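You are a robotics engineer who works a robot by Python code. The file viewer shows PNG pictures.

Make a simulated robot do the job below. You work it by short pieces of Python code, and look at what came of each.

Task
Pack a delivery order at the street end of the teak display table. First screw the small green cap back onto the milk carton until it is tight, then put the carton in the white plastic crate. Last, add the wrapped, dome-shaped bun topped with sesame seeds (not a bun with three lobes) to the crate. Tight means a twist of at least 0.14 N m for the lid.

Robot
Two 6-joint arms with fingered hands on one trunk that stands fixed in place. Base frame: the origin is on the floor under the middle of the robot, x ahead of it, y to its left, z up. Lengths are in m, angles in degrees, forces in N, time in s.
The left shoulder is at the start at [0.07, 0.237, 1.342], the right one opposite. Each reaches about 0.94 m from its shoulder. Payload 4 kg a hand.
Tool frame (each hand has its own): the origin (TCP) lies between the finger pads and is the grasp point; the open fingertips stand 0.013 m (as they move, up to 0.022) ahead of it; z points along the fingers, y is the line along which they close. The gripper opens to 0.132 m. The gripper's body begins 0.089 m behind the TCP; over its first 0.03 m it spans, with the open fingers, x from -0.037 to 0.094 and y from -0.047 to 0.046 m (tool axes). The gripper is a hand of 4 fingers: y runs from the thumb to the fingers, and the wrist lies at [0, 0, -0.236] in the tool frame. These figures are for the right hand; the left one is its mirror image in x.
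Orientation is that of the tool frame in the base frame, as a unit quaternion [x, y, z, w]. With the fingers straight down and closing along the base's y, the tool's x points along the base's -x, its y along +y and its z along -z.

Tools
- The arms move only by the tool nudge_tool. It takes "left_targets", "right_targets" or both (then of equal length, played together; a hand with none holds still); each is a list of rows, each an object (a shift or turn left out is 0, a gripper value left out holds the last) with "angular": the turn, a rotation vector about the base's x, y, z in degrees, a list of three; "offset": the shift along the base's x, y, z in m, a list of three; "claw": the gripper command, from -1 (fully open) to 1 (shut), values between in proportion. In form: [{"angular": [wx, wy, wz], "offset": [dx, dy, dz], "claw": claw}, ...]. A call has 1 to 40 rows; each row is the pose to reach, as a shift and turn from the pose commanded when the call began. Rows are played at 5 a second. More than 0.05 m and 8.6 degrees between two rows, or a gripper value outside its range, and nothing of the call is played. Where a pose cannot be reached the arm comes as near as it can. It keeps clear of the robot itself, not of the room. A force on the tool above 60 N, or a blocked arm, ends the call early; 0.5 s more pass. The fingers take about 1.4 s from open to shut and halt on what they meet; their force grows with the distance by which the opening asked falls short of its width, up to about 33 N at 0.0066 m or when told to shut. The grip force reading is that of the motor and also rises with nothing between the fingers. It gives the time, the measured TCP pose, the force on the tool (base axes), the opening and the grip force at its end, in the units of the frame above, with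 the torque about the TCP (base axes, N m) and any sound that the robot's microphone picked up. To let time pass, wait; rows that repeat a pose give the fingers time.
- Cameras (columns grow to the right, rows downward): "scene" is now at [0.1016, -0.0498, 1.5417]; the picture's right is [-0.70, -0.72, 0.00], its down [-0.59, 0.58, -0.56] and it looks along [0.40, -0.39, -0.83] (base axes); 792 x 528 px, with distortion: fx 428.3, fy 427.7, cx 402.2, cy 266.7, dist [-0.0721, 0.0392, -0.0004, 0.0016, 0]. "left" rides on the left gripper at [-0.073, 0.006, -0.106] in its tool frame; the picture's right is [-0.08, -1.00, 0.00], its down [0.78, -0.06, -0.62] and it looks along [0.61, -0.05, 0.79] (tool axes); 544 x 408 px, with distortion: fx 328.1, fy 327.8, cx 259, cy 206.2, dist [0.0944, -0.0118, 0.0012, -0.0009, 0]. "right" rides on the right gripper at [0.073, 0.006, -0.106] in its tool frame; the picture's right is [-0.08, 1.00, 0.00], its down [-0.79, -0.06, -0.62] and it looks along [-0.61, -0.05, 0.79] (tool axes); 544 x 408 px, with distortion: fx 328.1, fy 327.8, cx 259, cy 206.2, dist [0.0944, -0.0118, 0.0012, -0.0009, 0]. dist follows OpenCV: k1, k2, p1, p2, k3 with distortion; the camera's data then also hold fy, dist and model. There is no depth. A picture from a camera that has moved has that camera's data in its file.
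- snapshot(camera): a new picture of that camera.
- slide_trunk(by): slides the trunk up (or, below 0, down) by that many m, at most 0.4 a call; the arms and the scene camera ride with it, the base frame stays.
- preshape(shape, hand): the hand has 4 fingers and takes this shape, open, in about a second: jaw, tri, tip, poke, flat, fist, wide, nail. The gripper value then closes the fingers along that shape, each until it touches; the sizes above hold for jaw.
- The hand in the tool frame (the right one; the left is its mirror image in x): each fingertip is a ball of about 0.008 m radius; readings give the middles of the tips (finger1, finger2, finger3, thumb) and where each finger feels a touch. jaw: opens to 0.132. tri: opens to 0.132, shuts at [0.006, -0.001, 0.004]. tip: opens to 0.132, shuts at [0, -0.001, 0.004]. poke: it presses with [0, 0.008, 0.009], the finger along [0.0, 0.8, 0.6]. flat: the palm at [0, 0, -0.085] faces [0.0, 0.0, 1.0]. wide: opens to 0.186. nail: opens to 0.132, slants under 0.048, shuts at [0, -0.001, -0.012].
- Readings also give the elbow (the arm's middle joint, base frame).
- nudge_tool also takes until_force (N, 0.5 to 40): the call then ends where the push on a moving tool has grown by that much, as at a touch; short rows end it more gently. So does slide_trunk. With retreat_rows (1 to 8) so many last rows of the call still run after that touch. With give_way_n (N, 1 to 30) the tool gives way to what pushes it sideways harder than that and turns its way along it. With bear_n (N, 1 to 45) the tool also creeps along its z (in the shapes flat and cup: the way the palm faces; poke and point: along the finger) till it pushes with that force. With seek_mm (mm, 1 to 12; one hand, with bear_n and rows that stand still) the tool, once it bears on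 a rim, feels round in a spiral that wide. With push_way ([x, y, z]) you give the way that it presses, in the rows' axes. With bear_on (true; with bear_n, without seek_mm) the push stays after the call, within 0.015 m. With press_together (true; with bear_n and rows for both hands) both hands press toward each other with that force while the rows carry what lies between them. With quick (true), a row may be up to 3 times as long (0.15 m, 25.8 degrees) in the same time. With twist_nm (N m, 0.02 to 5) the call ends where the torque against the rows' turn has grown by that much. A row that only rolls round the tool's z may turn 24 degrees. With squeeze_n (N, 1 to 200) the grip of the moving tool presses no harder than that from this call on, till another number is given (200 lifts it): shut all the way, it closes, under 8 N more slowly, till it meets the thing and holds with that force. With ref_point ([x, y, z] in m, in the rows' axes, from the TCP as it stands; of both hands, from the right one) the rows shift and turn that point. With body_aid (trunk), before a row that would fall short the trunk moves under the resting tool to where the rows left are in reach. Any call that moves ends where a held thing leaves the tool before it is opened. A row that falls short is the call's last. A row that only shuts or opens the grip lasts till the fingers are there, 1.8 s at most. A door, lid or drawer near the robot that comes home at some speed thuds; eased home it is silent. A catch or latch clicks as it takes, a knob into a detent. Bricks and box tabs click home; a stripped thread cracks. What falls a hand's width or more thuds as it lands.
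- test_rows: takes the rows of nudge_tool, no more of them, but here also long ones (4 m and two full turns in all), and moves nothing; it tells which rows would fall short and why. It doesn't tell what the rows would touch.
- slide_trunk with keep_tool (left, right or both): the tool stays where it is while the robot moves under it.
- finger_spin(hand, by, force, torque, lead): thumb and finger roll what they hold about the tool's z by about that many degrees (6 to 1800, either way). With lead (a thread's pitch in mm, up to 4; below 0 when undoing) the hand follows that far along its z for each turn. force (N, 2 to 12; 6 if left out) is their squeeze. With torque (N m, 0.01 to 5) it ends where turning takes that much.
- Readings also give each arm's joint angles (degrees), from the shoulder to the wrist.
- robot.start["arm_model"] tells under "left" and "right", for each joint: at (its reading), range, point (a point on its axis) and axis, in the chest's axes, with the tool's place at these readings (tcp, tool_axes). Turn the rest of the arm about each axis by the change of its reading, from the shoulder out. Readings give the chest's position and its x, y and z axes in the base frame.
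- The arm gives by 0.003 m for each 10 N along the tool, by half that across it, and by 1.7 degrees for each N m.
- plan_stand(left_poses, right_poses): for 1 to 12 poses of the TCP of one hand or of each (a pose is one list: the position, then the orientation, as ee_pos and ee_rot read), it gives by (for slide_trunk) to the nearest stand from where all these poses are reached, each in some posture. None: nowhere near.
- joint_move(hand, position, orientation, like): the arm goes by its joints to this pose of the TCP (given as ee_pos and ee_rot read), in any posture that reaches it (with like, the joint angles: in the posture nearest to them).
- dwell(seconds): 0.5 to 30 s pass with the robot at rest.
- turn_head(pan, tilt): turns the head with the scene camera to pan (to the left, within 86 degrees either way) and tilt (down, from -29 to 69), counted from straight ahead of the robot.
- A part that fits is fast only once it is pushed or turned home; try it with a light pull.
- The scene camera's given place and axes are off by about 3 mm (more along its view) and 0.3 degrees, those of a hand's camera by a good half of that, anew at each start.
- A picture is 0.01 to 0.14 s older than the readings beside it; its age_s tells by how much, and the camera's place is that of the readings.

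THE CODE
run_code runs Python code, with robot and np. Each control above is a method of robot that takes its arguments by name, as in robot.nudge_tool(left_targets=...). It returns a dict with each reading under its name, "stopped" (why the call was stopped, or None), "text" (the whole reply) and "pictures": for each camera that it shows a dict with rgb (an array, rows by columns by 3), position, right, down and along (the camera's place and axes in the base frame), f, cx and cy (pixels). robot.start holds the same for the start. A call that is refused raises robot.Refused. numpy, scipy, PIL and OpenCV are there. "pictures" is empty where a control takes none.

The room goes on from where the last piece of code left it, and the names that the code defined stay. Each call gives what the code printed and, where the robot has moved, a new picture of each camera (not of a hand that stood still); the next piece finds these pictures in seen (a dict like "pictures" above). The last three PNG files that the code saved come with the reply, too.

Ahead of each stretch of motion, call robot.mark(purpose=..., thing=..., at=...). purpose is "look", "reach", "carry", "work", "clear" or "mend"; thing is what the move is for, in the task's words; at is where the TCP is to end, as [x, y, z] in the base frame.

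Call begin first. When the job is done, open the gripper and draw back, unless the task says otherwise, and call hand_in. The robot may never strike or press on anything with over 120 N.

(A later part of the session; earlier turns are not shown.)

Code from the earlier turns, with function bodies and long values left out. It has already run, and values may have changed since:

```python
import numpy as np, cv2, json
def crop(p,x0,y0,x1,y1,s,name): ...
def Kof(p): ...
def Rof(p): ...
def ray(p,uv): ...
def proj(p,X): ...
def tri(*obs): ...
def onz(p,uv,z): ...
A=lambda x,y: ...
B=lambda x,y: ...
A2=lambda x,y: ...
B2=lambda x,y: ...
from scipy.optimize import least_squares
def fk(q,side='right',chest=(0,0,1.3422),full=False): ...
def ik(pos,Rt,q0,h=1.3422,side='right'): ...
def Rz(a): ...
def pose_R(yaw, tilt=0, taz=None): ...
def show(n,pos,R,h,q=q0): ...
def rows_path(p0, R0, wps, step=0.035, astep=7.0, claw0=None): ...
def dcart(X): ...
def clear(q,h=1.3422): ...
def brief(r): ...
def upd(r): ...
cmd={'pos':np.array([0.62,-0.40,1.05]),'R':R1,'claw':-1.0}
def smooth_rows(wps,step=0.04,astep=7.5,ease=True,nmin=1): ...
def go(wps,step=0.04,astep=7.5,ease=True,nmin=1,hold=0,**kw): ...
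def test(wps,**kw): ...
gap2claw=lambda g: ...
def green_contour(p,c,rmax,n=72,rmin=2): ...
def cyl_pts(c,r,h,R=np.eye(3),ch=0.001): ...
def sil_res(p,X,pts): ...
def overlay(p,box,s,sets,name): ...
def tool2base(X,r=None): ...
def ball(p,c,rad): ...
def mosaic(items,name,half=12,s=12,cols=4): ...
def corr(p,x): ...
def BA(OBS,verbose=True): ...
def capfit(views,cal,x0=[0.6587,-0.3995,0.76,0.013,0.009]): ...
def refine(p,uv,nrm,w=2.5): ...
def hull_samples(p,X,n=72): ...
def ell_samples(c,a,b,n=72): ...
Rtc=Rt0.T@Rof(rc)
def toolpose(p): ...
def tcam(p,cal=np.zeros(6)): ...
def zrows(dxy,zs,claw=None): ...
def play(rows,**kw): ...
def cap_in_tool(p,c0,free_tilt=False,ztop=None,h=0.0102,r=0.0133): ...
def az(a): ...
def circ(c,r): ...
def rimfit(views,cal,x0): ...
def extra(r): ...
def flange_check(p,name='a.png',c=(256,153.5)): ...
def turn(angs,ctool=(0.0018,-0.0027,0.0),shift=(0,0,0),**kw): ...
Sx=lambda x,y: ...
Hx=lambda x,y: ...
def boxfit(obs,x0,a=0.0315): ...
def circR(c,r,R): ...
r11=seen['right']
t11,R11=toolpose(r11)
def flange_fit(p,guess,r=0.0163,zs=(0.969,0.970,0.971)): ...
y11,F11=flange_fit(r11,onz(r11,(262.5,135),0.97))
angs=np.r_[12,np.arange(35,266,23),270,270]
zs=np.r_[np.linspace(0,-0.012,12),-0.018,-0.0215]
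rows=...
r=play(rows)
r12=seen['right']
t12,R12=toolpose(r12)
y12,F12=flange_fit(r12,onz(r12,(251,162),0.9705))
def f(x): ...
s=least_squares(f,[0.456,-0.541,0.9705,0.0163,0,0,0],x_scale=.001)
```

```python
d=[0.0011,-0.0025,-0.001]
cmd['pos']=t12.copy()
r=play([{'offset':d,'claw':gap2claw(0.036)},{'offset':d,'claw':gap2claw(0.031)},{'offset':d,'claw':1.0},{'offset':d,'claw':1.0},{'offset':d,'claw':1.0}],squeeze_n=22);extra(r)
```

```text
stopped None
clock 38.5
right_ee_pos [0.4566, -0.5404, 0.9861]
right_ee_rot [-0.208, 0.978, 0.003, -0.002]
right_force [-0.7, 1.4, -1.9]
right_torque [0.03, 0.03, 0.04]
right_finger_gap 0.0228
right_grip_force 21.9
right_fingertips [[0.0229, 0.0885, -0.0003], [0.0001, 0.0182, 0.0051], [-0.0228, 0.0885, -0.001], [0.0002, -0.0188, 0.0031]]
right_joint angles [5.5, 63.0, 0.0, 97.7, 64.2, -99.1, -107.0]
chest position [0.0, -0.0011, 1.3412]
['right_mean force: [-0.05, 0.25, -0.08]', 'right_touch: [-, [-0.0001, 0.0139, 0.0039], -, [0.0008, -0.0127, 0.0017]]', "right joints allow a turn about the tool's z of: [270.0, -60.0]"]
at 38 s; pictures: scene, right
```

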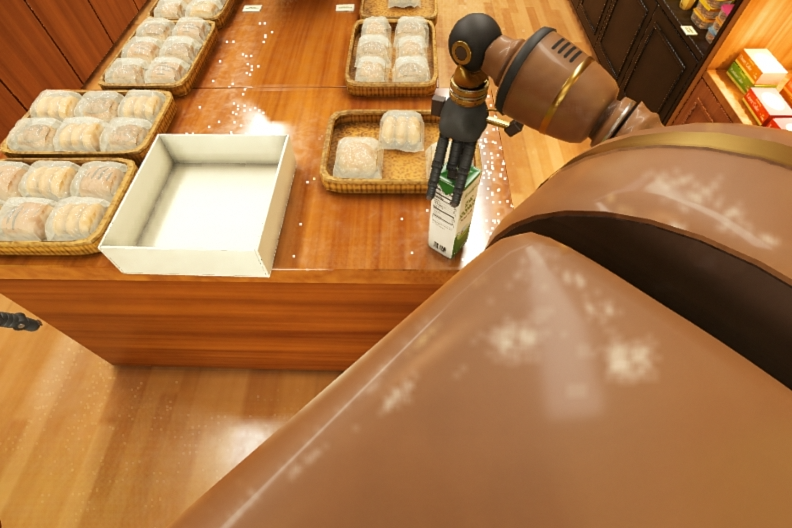

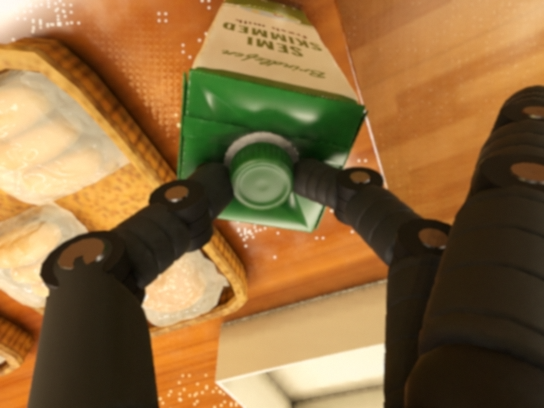

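```python
robot.mark(purpose='work',thing='small green cap',at=[0.4566,-0.5404,0.985])
r13=seen['right'];s13=seen['scene']
r=turn(np.r_[0,0,3,np.arange(8,79,5)],ctool=(0.0003,0.0,0),bear_n=10,twist_nm=0.2)
```

```text
stopped stopped in row 12 (right hand): the torque grew by the amount asked; the commanded pose is now the measured one
clock 42.2
right_ee_pos [0.4586, -0.5416, 0.9853]
right_ee_rot [0.141, 0.99, 0.0, 0.002]
right_force [-1.2, 1.7, 1.2]
right_torque [0.12, -0.03, 0.0]
right_finger_gap 0.023
right_grip_force 21.9
right_fingertips [[0.0229, 0.0885, -0.0003], [-0.0002, 0.018, 0.0041], [-0.0228, 0.0885, -0.001], [0.0002, -0.0188, 0.0031]]
right_joint angles [5.3, 62.9, 0.0, 97.9, 63.7, -98.6, -66.6]
chest position [-0.0007, -0.0008, 1.342]
['right_touch: [-, [0.001, 0.0135, 0.0046], -, [0.0008, -0.0128, 0.0017]]', "right joints allow a turn about the tool's z of: [230.0, -100.0]"]
yaw -16.2
at 42 s; pictures: scene, right
```

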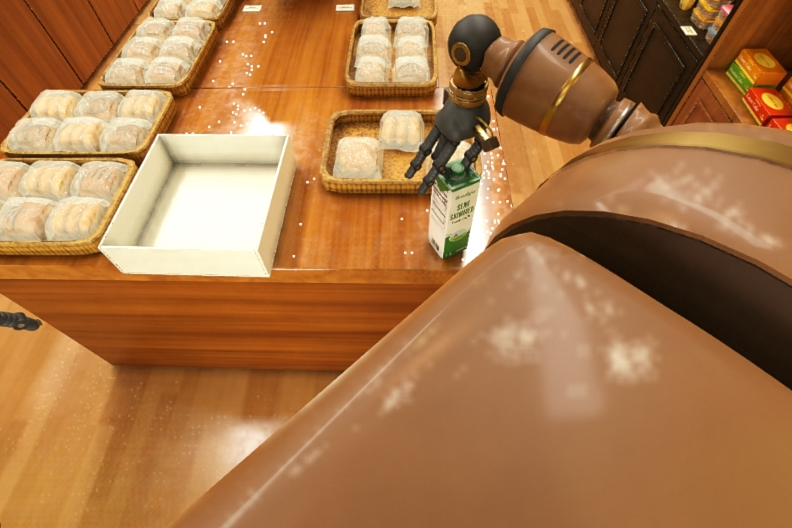

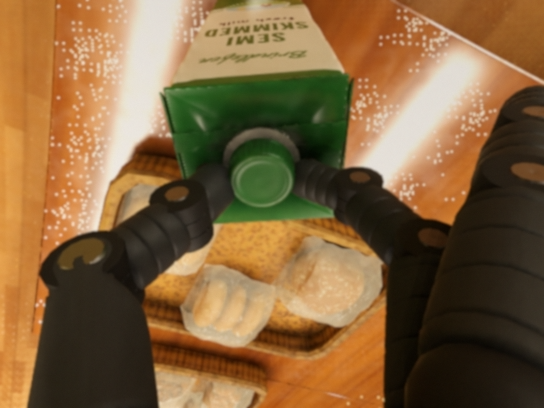

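```python
r14=seen['right'];s14=seen['scene'];t14,R14=toolpose(r14)
for p,a,b in ((r13,(190,69),(365,107)),(r14,(162,91),(351,75)),(r12,(175,71),(353,107))):
    u,v=onz(p,a,0.9685),onz(p,b,0.9685);d=v-u;print(u,v,'edge yaw',round(np.degrees(np.arctan2(d[1],d[0]))-90,1),'len',np.linalg.norm(d).round(4))
crop(r13,170,60,380,240,5,'a.png');crop(r14,150,60,360,240,5,'b.png');crop(s14,410,125,520,275,7,'c.png')
y14,F14=flange_fit(r14,onz(r14,(260,160),0.972))
```

```text
[ 0.4307 -0.5774  0.9685] [ 0.422  -0.5112  0.9685] edge yaw 7.5 len 0.0668
[ 0.4172 -0.5636  0.9685] [ 0.4363 -0.4977  0.9685] edge yaw -16.2 len 0.0686
[ 0.4306 -0.5783  0.9685] [ 0.4205 -0.5104  0.9685] edge yaw 8.5 len 0.0686
free [ 0.4575 -0.54    0.9705] tcp [ 0.4587 -0.5418  0.985 ]
0.969 [ 0.4584 -0.5403  0.0165] tool [0.0008 0.0013 0.016 ]
0.97 [ 0.4578 -0.5401  0.0164] tool [0.0014 0.0014 0.015 ]
0.971 [ 0.4573 -0.5399  0.0162] tool [0.002  0.0014 0.014 ]
at 42 s; pictures: a.png, b.png, c.png
```

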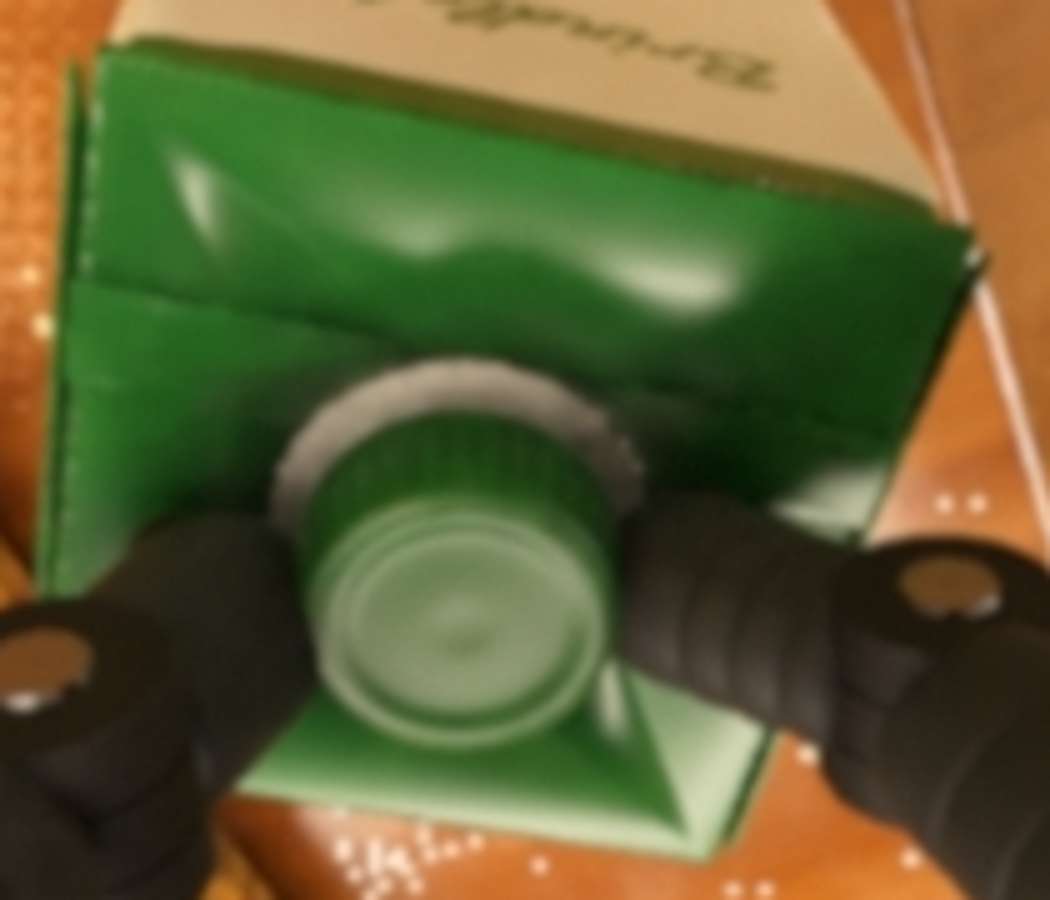

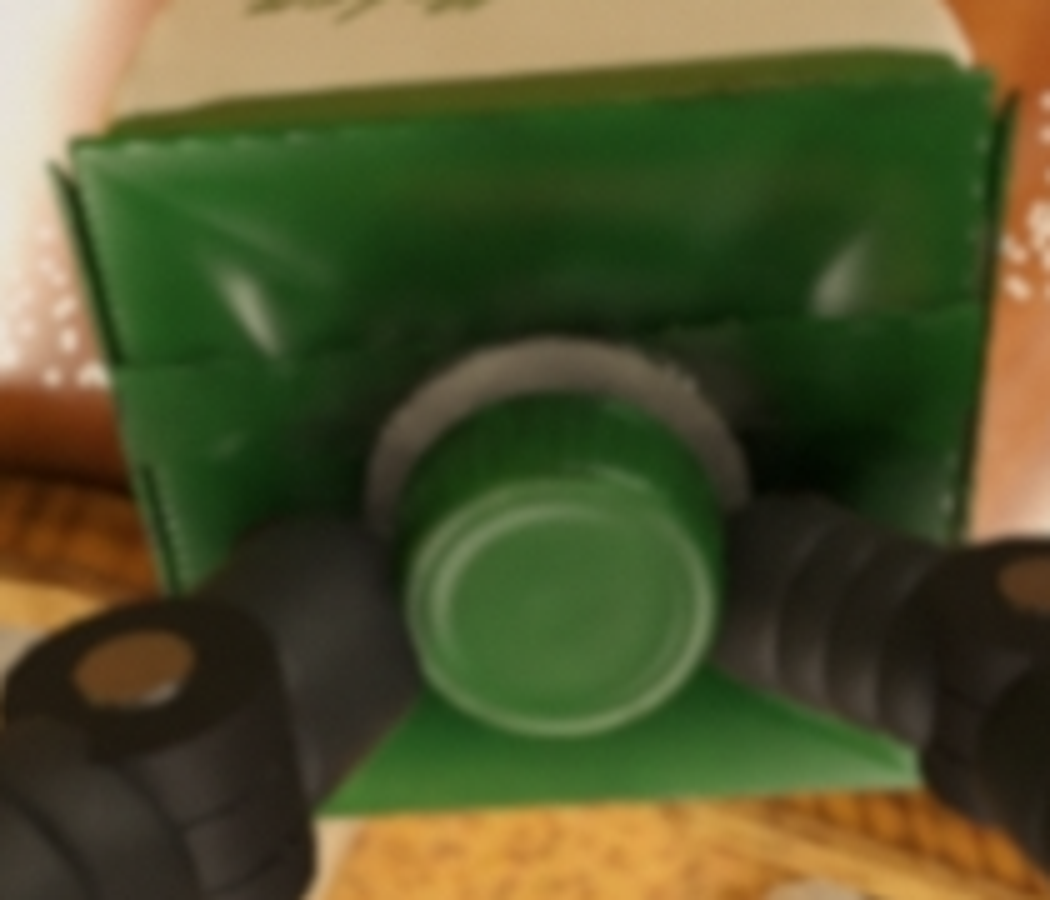

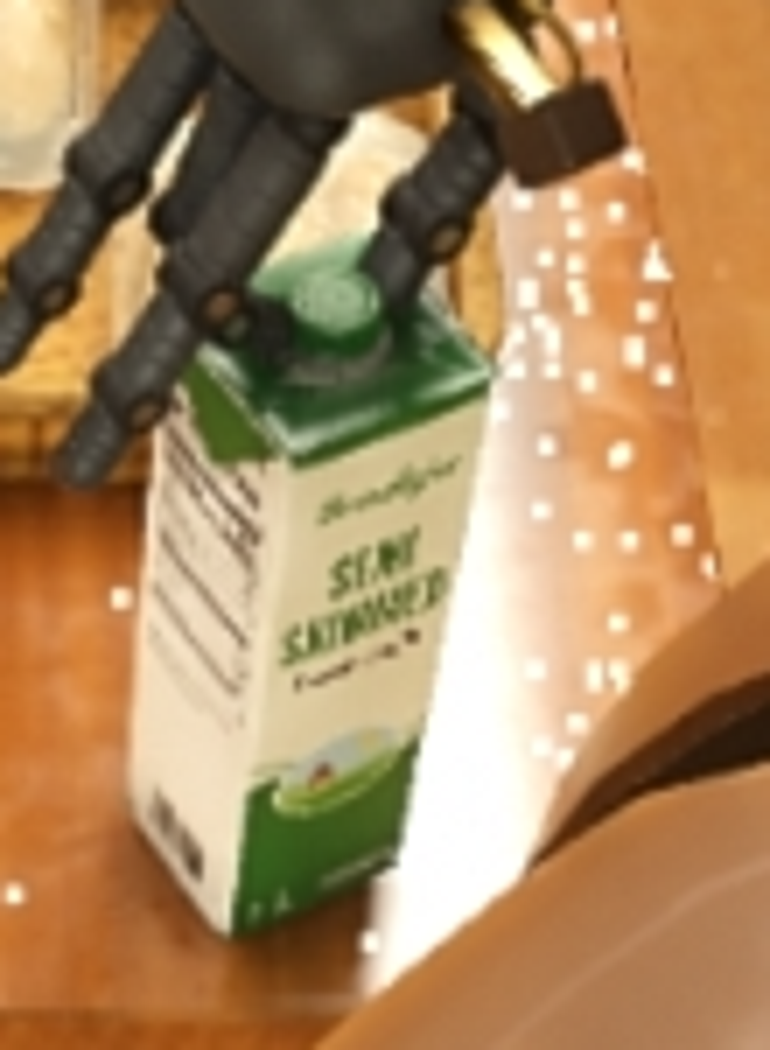

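```python
robot.mark(purpose='mend',thing='small green cap',at=[0.457,-0.5405,0.988])
cmd['pos']=t14.copy()
r=play([{'offset':[0,0,0],'claw':gap2claw(0.035)},{'offset':[-0.001,0.0008,0.0015],'claw':gap2claw(0.035)},{'offset':[-0.0016,0.0012,0.0026],'claw':gap2claw(0.035)}]);extra(r)
```

```text
stopped None
clock 44.8
right_ee_pos [0.4562, -0.5427, 0.9865]
right_ee_rot [0.143, 0.99, -0.001, 0.002]
right_force [0.9, -1.1, 0.1]
right_torque [0.0, -0.03, -0.02]
right_finger_gap 0.0359
right_grip_force 0.1
right_fingertips [[0.0235, 0.1018, -0.0118], [-0.0003, 0.0247, 0.0048], [-0.0229, 0.1015, -0.0117], [0.0003, -0.027, 0.0033]]
right_joint angles [4.9, 63.5, 0.0, 98.3, 64.1, -98.4, -66.1]
chest position [-0.0006, -0.0011, 1.3421]
["right joints allow a turn about the tool's z of: [230.0, -100.0]"]
at 45 s; pictures: scene, right
```

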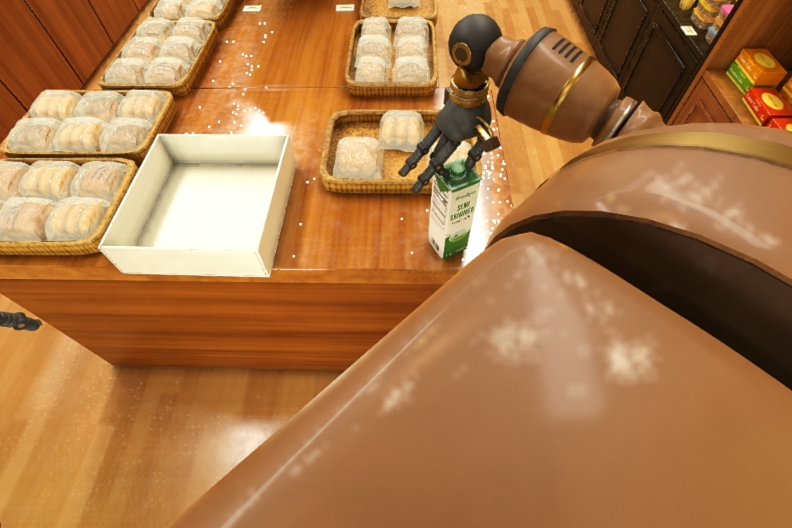

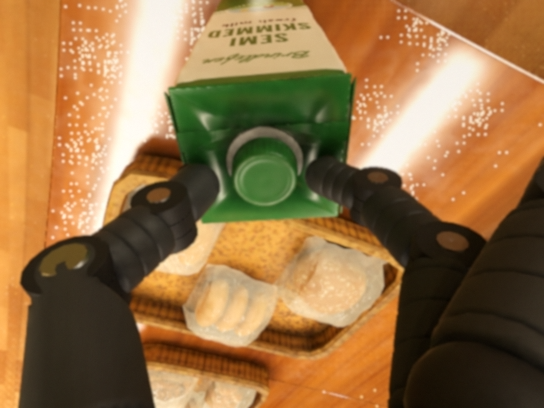

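```python
r15=seen['right'];t15,R15=toolpose(r15)
y15,F15=flange_fit(r15,[0.4572,-0.5402,0.9715],zs=(0.971,0.972,0.973))
overlay(r15,(170,110,350,230),6,[(F15,(255,0,0)),(hull_samples(r15,cyl_pts(y15+[0,0,.0138],.0133,.0102))[0],(255,255,0))]+[(ball(tcam(r15),np.array(t),.008),(0,255,255)) for t in np.array(r['right_fingertips'])[[1,3]]],'a.png')
```

```text
free [ 0.4563 -0.5397  0.9699] tcp [ 0.4566 -0.5424  0.986 ]
0.971 [ 0.4557 -0.5394  0.0162] tool [0.0018 0.0027 0.015 ]
0.972 [ 0.4552 -0.5392  0.016 ] tool [0.0024 0.0027 0.014 ]
0.973 [ 0.4546 -0.539   0.0159] tool [0.003  0.0027 0.013 ]
at 45 s; pictures: a.png
```

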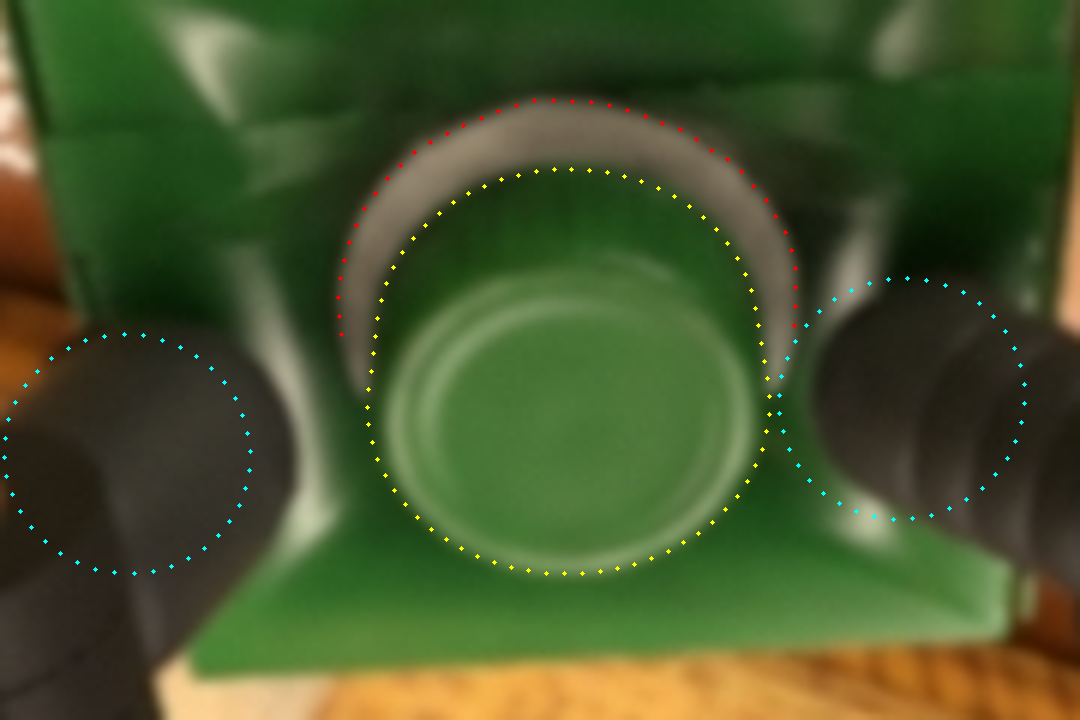

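```python
d=[-0.0009,0.0018,0.0018];cmd['pos']=t15.copy()
r=play([{'offset':d,'claw':gap2claw(0.035)},{'offset':d,'claw':gap2claw(0.031)},{'offset':d,'claw':1.0},{'offset':d,'claw':1.0},{'offset':d,'claw':1.0}],squeeze_n=28);extra(r)
```

```text
stopped None
clock 46.5
right_ee_pos [0.4565, -0.5402, 0.987]
right_ee_rot [0.143, 0.99, 0.0, 0.002]
right_force [0.9, 0.3, 0.6]
right_torque [0.06, -0.04, -0.03]
right_finger_gap 0.0264
right_grip_force 13.7
right_fingertips [[0.0228, 0.0832, 0.0024], [-0.0001, 0.0185, 0.0036], [-0.0228, 0.0851, 0.0016], [0.0001, -0.0188, 0.0009]]
right_joint angles [4.6, 63.9, 0.0, 98.7, 64.6, -98.2, -65.6]
chest position [-0.0005, -0.0011, 1.3421]
['right_mean force: [0.04, 1.04, -0.14]', 'right_touch: [-, [0.0005, 0.0139, 0.0046], -, [0.0015, -0.0129, 0.002]]', "right joints allow a turn about the tool's z of: [230.0, -100.0]"]
at 47 s; pictures: scene, right
```

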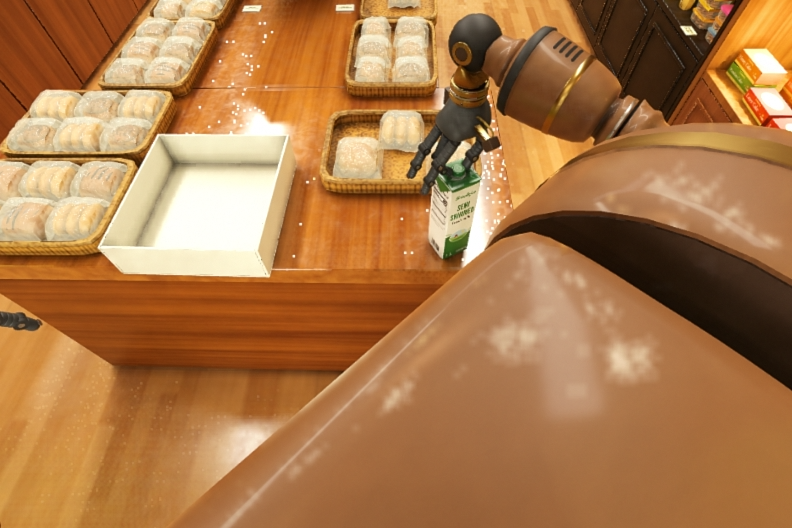

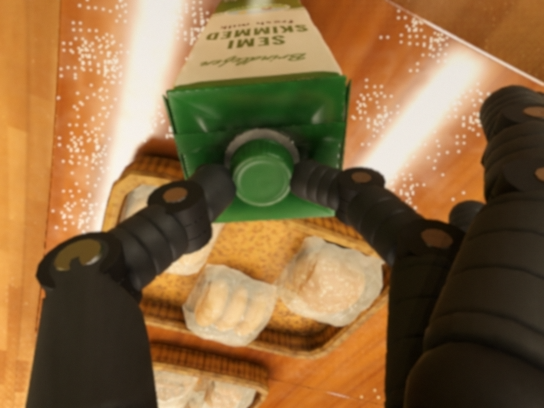

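```python
robot.mark(purpose='work',thing='small green cap',at=[0.4565,-0.5402,0.986])
r=upd(robot.nudge_tool(right_targets=[{'offset':[0,0,0]}]*5,bear_n=17,bear_on=True));brief(r);extra(r)
```

```text
stopped None
clock 48.2
right_ee_pos [0.4576, -0.5402, 0.9832]
right_ee_rot [0.144, 0.99, -0.004, 0.005]
right_force [0.9, -0.9, 17.2]
right_torque [-0.04, 0.08, -0.02]
right_finger_gap 0.0271
right_grip_force 28.1
right_fingertips [[0.0229, 0.0778, 0.004], [0.0002, 0.0165, 0.0029], [-0.0224, 0.078, 0.0033], [0.0001, -0.0188, 0.0009]]
right_joint angles [4.8, 63.0, 0.0, 98.2, 63.2, -98.1, -66.1]
chest position [-0.0019, 0.0006, 1.3419]
['right_mean force: [1.42, -0.31, 12.0]', 'right_touch: [-, [0.002, 0.0125, 0.0032], -, [0.002, -0.0156, 0.0023]]', "right joints allow a turn about the tool's z of: [230.0, -100.0]"]
at 48 s; pictures: scene, right
```

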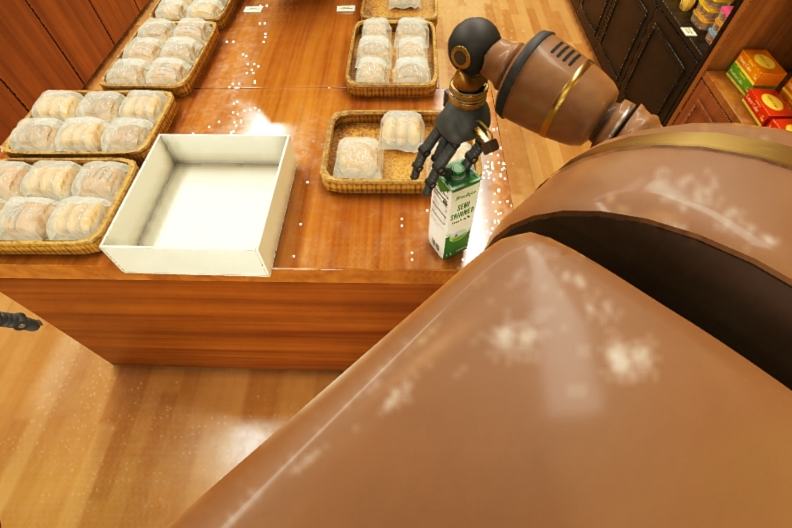

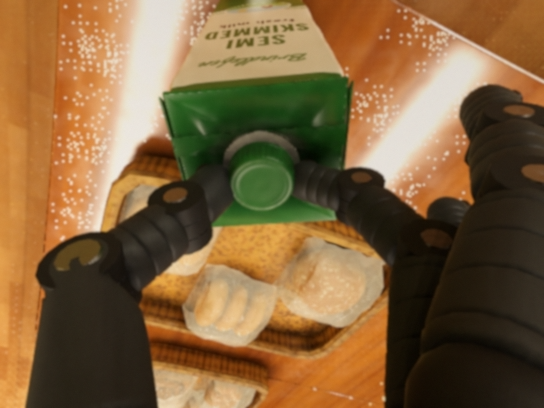

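```python
r16=seen['right']
r=turn(np.arange(2,25,2.5),ctool=(0.0025,-0.0015,0),bear_n=17,bear_on=True,twist_nm=0.24)
```

```text
stopped stopped in row 4 (right hand): the torque grew by the amount asked; the commanded pose is now the measured one
clock 49.8
right_ee_pos [0.4566, -0.5414, 0.9842]
right_ee_rot [0.207, 0.978, -0.005, 0.004]
right_force [-0.5, 1.4, 2.0]
right_torque [0.08, -0.04, 0.04]
right_finger_gap 0.0272
right_grip_force 28.3
right_fingertips [[0.0229, 0.0778, 0.004], [0.0002, 0.0165, 0.0029], [-0.0224, 0.078, 0.0033], [0.0001, -0.0188, 0.0009]]
right_joint angles [4.8, 63.2, 0.0, 98.5, 63.4, -98.2, -58.6]
chest position [0.0009, 0.0004, 1.3424]
['right_touch: [-, [0.0012, 0.0136, 0.0031], -, [0.0013, -0.013, 0.001]]', "right joints allow a turn about the tool's z of: [230.0, -110.0]"]
yaw -23.9
at 50 s; pictures: scene, right
```

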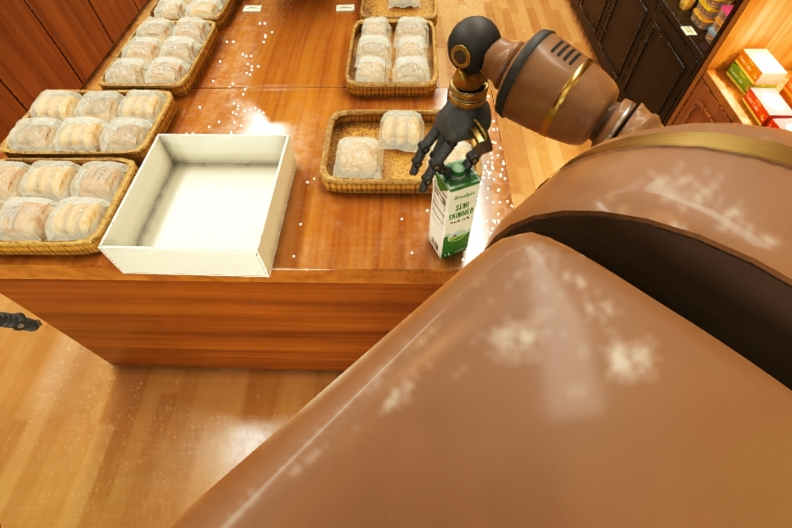

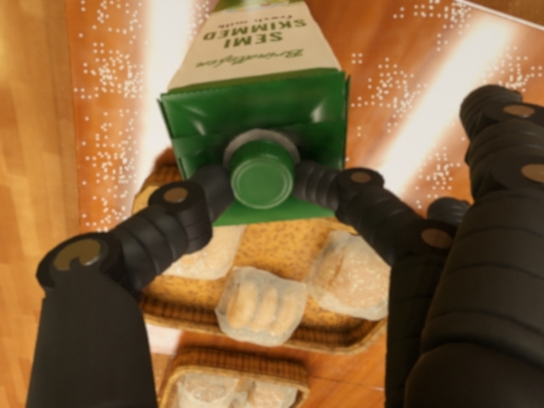

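```python
r17=seen['right'];t17,R17=toolpose(r17);print(t17)
robot.mark(purpose='mend',thing='small green cap',at=[0.455,-0.540,0.990])
cmd['pos']=t17.copy()
r=play([{'offset':[0,0,0],'claw':gap2claw(0.036)},{'offset':[-0.001,0.0008,0.003],'claw':gap2claw(0.036)},{'offset':[-0.0015,0.0014,0.0058],'claw':gap2claw(0.036)},{'offset':[-0.0015,0.0014,0.0058],'claw':gap2claw(0.036)}]);extra(r)
```

```text
[ 0.45835984 -0.54225567  0.98382248]
stopped None
clock 51.7
right_ee_pos [0.4542, -0.5415, 0.9876]
right_ee_rot [0.207, 0.978, -0.005, 0.004]
right_force [-0.3, -0.2, 0.7]
right_torque [0.04, 0.0, -0.01]
right_finger_gap 0.0352
right_grip_force 0.0
right_fingertips [[0.0231, 0.0971, -0.008], [-0.0002, 0.0247, 0.0055], [-0.0229, 0.0984, -0.0085], [-0.0001, -0.0262, 0.0032]]
right_joint angles [4.4, 64.2, 0.0, 99.0, 64.4, -98.0, -58.1]
chest position [0.0002, -0.0006, 1.3412]
["right joints allow a turn about the tool's z of: [230.0, -110.0]"]
at 52 s; pictures: scene, right
```

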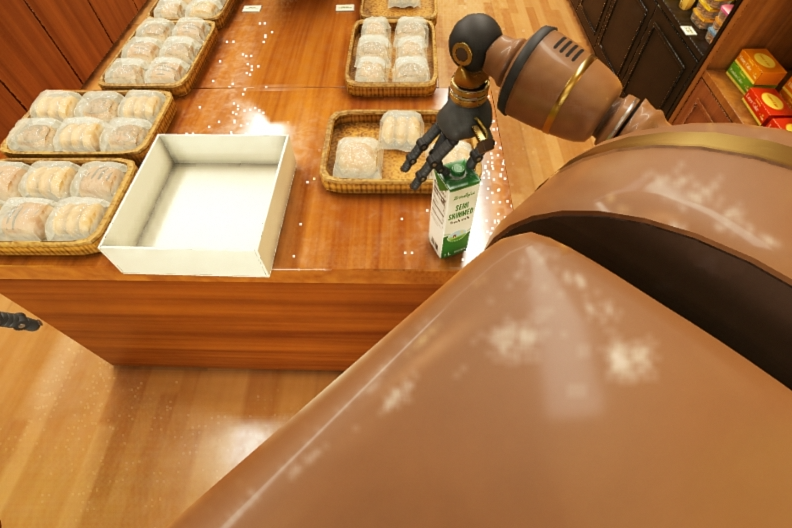

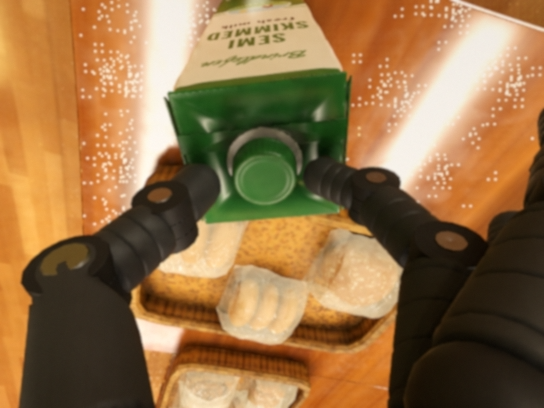

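```python
r18=seen['right'];t18,R18=toolpose(r18)
y18,F18=flange_fit(r18,[0.4562,-0.5397,0.9705],zs=(0.970,0.971,0.972))
overlay(r18,(200,110,320,220),9,[(F18,(255,0,0)),(hull_samples(r18,cyl_pts(y18+[0,0,.0138],.0133,.0102))[0],(255,255,0)),(hull_samples(r18,cyl_pts(y18+[0,0,.0118],.0133,.0102))[0],(0,255,255))],'a.png')
crop(seen['scene'],435,145,490,195,18,'c.png')
```

```text
free [ 0.4576 -0.5401  0.9695] tcp [ 0.4566 -0.5424  0.9872]
0.97 [ 0.4573 -0.54    0.0162] tool [0.0006 0.0027 0.0172]
0.971 [ 0.4568 -0.5397  0.0161] tool [0.0012 0.0027 0.0162]
0.972 [ 0.4562 -0.5394  0.016 ] tool [0.0018 0.0027 0.0152]
at 52 s; pictures: a.png, c.png
```

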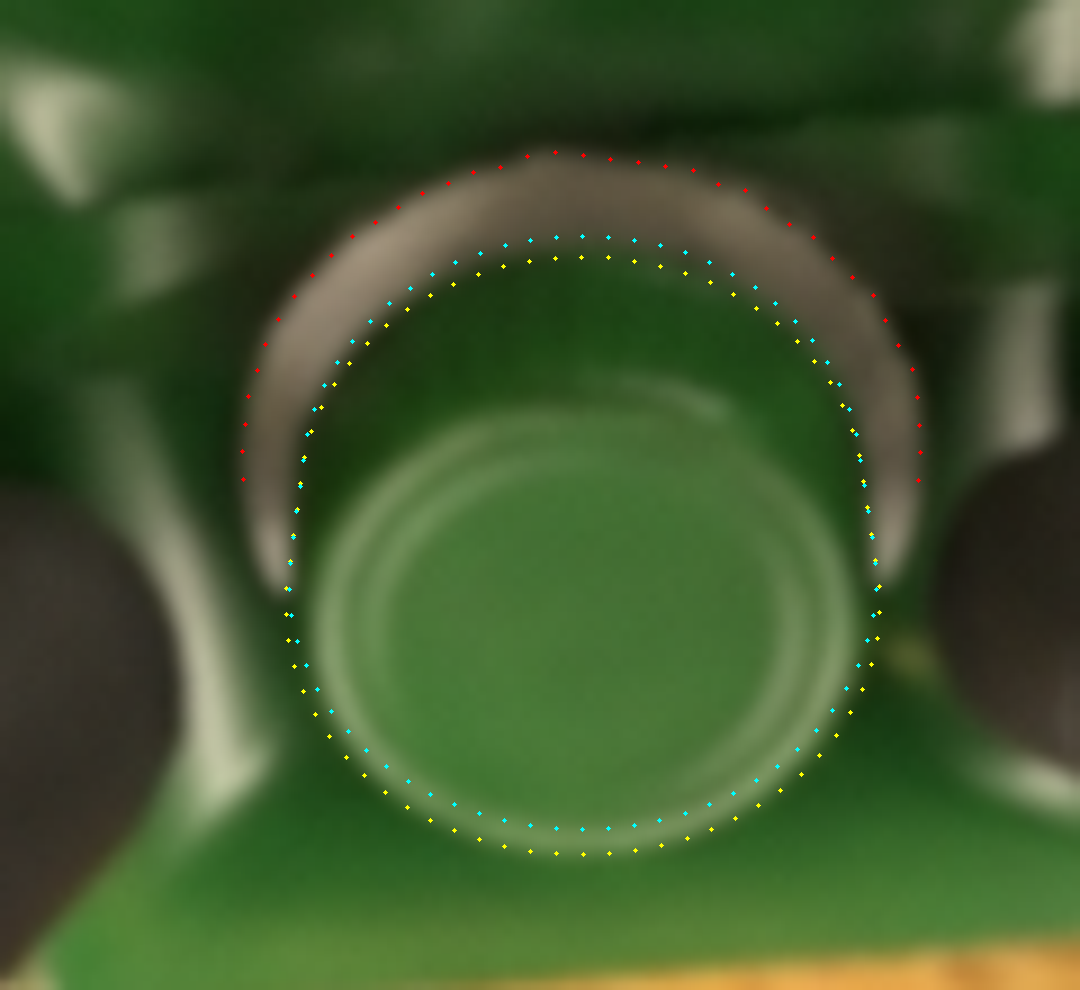

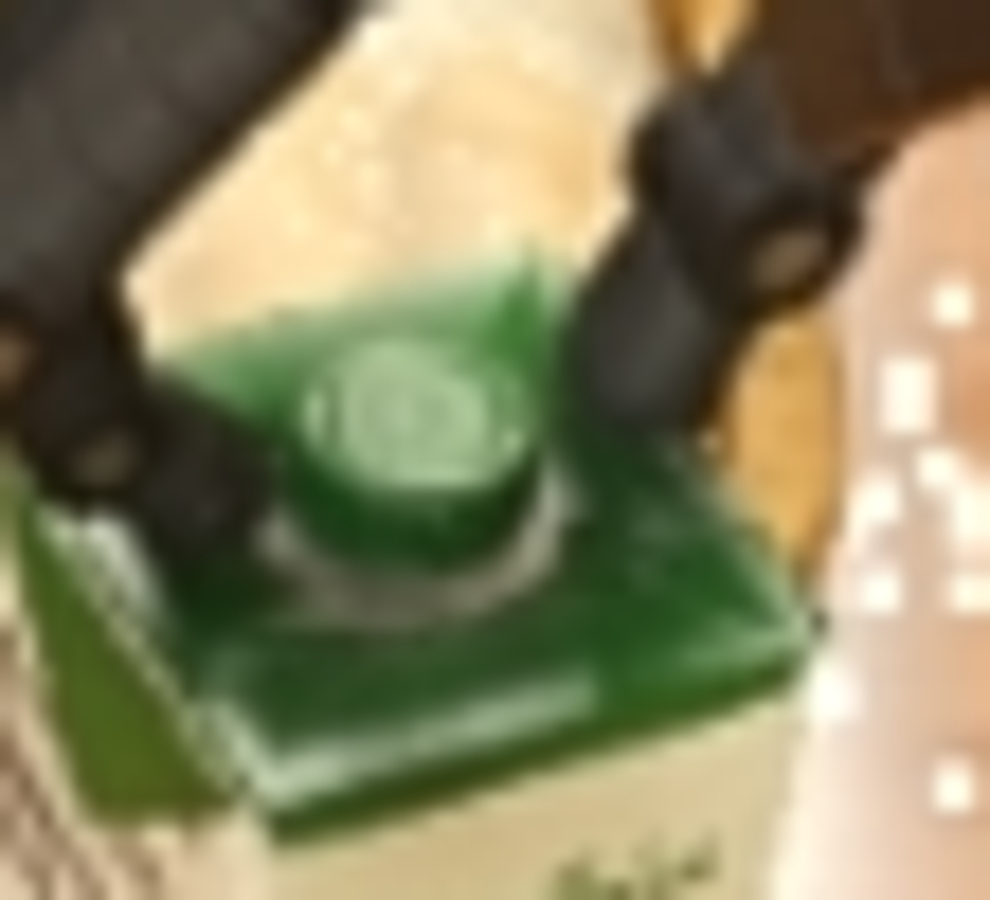

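```python
d=[0.0,0.0017,0.0027];cmd['pos']=t18.copy()
r=play([{'offset':d,'claw':gap2claw(0.036)},{'offset':d,'claw':gap2claw(0.031)},{'offset':d,'claw':1.0},{'offset':d,'claw':1.0},{'offset':d,'claw':1.0}],squeeze_n=24);extra(r)
```

```text
stopped None
clock 53.9
right_ee_pos [0.4554, -0.5416, 0.9925]
right_ee_rot [0.207, 0.978, -0.006, 0.003]
right_force [1.6, 1.9, 0.8]
right_torque [-0.07, 0.02, 0.01]
right_finger_gap 0.0254
right_grip_force 24.5
right_fingertips [[0.0228, 0.0803, 0.0026], [0.0001, 0.0172, 0.0047], [-0.0229, 0.0794, 0.0021], [-0.0002, -0.0195, 0.0018]]
right_joint angles [4.5, 64.4, 0.0, 99.4, 64.6, -98.3, -57.7]
chest position [-0.0001, -0.0003, 1.3412]
['right_mean force: [0.45, -0.07, 0.6]', 'right_touch: [-, [0.0004, 0.0129, 0.0039], -, [0.0011, -0.0144, 0.0047]]', "right joints allow a turn about the tool's z of: [230.0, -110.0]"]
at 54 s; pictures: scene, right
```

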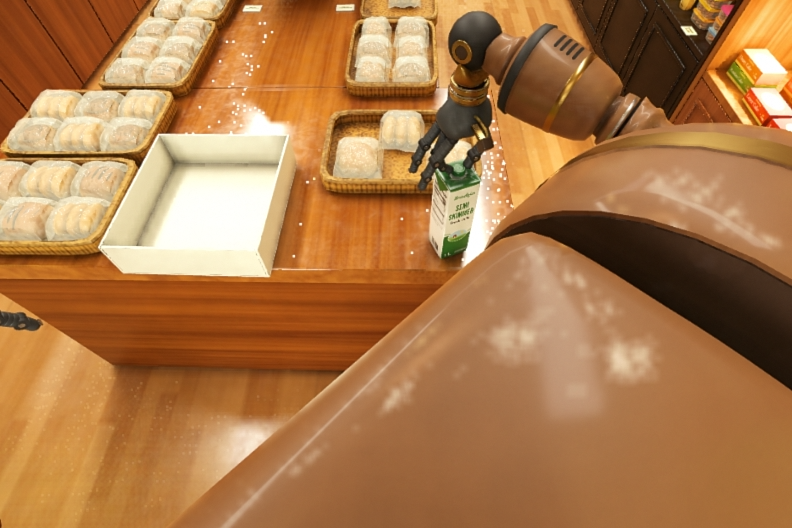

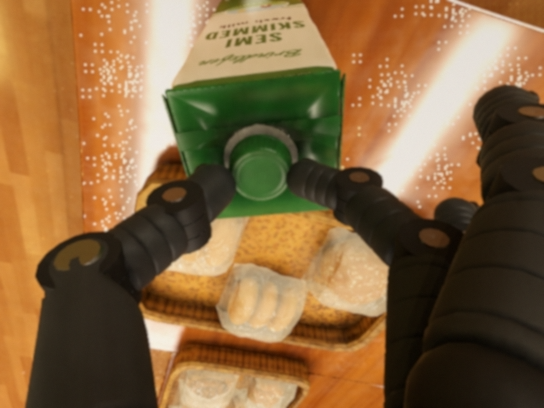

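```python
r19=seen['right']
robot.mark(purpose='work',thing='small green cap',at=[0.4554,-0.5416,0.989])
r=turn(np.r_[0,0,0,0,np.arange(2.5,33,3.5)],ctool=(0.001,-0.0008,0),bear_n=14,twist_nm=0.2)
```

```text
stopped stopped in row 13 (right hand): the torque grew by the amount asked; the commanded pose is now the measured one
clock 58.0
right_ee_pos [0.4549, -0.54, 0.988]
right_ee_rot [0.411, 0.912, -0.008, 0.003]
right_force [0.9, -0.4, 4.1]
right_torque [0.01, 0.0, 0.02]
right_finger_gap 0.0254
right_grip_force 23.8
right_fingertips [[0.0232, 0.0787, 0.0041], [-0.0005, 0.0173, 0.0035], [-0.0235, 0.0776, 0.0042], [0.0002, -0.0187, 0.0018]]
right_joint angles [5.0, 63.4, 0.0, 99.0, 63.4, -99.2, -33.4]
chest position [-0.0009, -0.0006, 1.3412]
['right_touch: [-, [0.0009, 0.0132, 0.0036], -, [0.0017, -0.0128, 0.0024]]', "right joints allow a turn about the tool's z of: [200.0, -130.0]"]
yaw -48.5
at 58 s; pictures: scene, right
```

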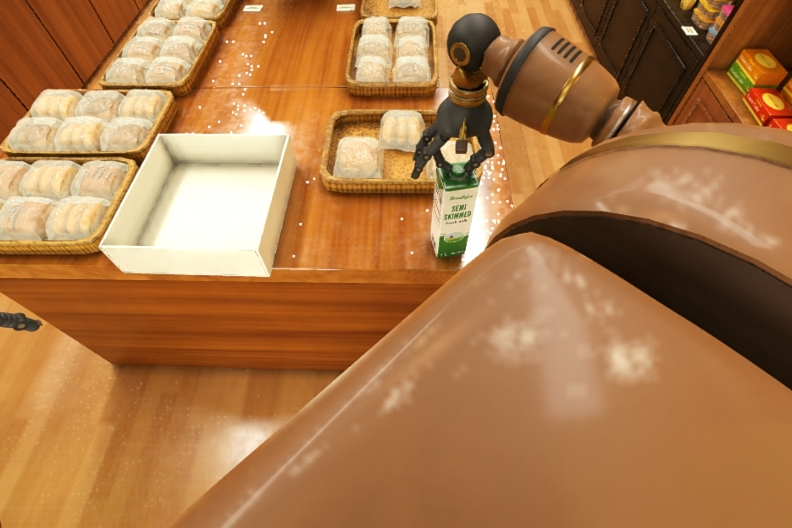

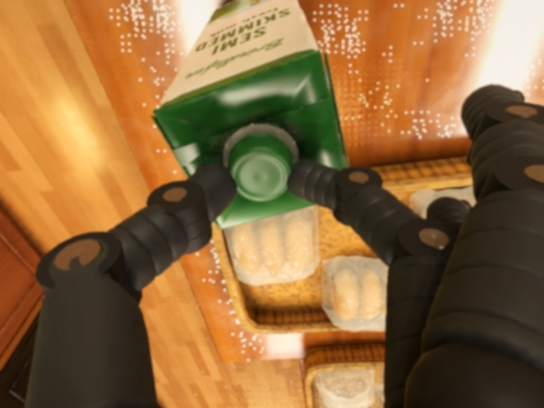

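```python
r20=seen['right']
for nm,p in (('r13',r13),('r14',r14),('r16',r16),('r17',r17),('r19',r19),('r20',r20)):
    t,R=toolpose(p);y=np.array([0.001,0.001,0.016]);tc=tcam(p)
    for it in range(3):
        Q,N=hull_samples(tc,circ(y,.0163));c=proj(tc,y)[0];k=Q[:,1]<c[1]-4;F=refine(p,Q[k],N[k],w=3.5 if it==0 else 2.2)
        y=least_squares(lambda y:sil_res(tc,circ(y,.0163),F),y,x_scale=.001,loss='soft_l1',f_scale=.3).x
    print(nm,y.round(4),t.round(4))
mosaic([(r14,(165,89)),(r14,(348,75)),(r17,(164,92)),(r17,(345,69)),(r19,(168,90)),(r19,(340,67)),(r20,(156,112)),(r20,(323,52))],'a.png')
crop(r20,140,40,370,240,5,'b.png')
```

```text
r13 [0.0004 0.0015 0.0133] [ 0.4588 -0.5419  0.9864]
r14 [0.0019 0.0014 0.0139] [ 0.4587 -0.5418  0.985 ]
r16 [0.001  0.0012 0.0128] [ 0.4569 -0.5403  0.9829]
r17 [0.0018 0.0014 0.0129] [ 0.4584 -0.5423  0.9838]
r19 [0.0005 0.001  0.0201] [ 0.4559 -0.541   0.9915]
r20 [0.0024 0.0012 0.017 ] [ 0.4548 -0.5408  0.9888]
at 58 s; pictures: a.png, b.png
```

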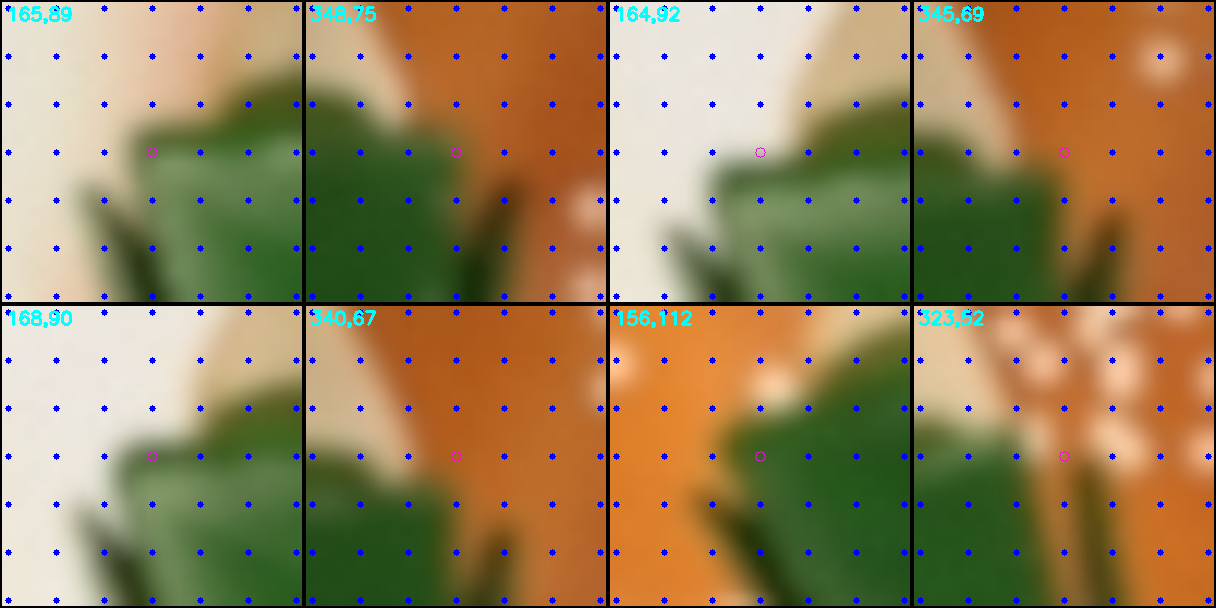

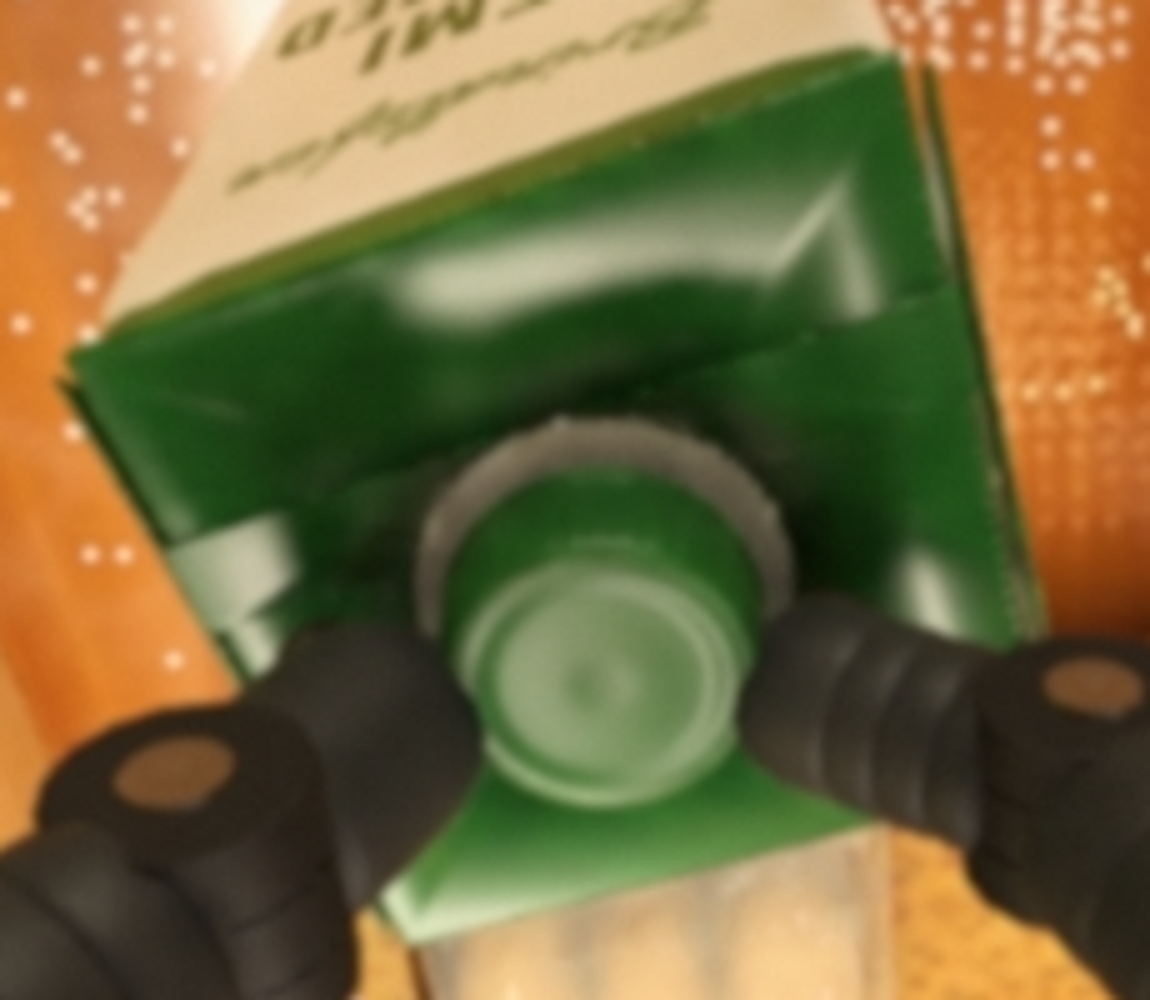

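```python
def edge_yaw(p,a,b,z=0.9685):
    u,v=onz(p,a,z),onz(p,b,z);d=v-u;return round(np.degrees(np.arctan2(d[1],d[0]))-90,1)
print(edge_yaw(r19,(165,89),(339.7,69.2)),edge_yaw(r20,(152.5,110.5),(319.7,50.3)))
r=turn(np.r_[0,0,np.arange(2.5,21,2.5)],ctool=(0.002,0.0,0),bear_n=17,twist_nm=0.23)
```

```text
-21.7 -33.7
stopped None
clock 60.9
right_ee_pos [0.4527, -0.5437, 0.9823]
right_ee_rot [0.566, 0.824, -0.009, -0.001]
right_force [-0.9, -3.9, 17.4]
right_torque [0.04, 0.23, 0.02]
right_finger_gap 0.0242
right_grip_force 24.4
right_fingertips [[0.0232, 0.0787, 0.0041], [0.0001, 0.0124, 0.0017], [-0.0235, 0.0776, 0.0042], [-0.0003, -0.0169, 0.0016]]
right_joint angles [5.7, 62.0, 0.0, 97.7, 62.3, -100.0, -14.5]
chest position [-0.0018, 0.0008, 1.3408]
['right_touch: [-, [0.0044, 0.0087, 0.0026], -, [0.0046, -0.0149, 0.0061]]', "right joints allow a turn about the tool's z of: [180.0, -150.0]"]
yaw -69.0
at 61 s; pictures: scene, right
```

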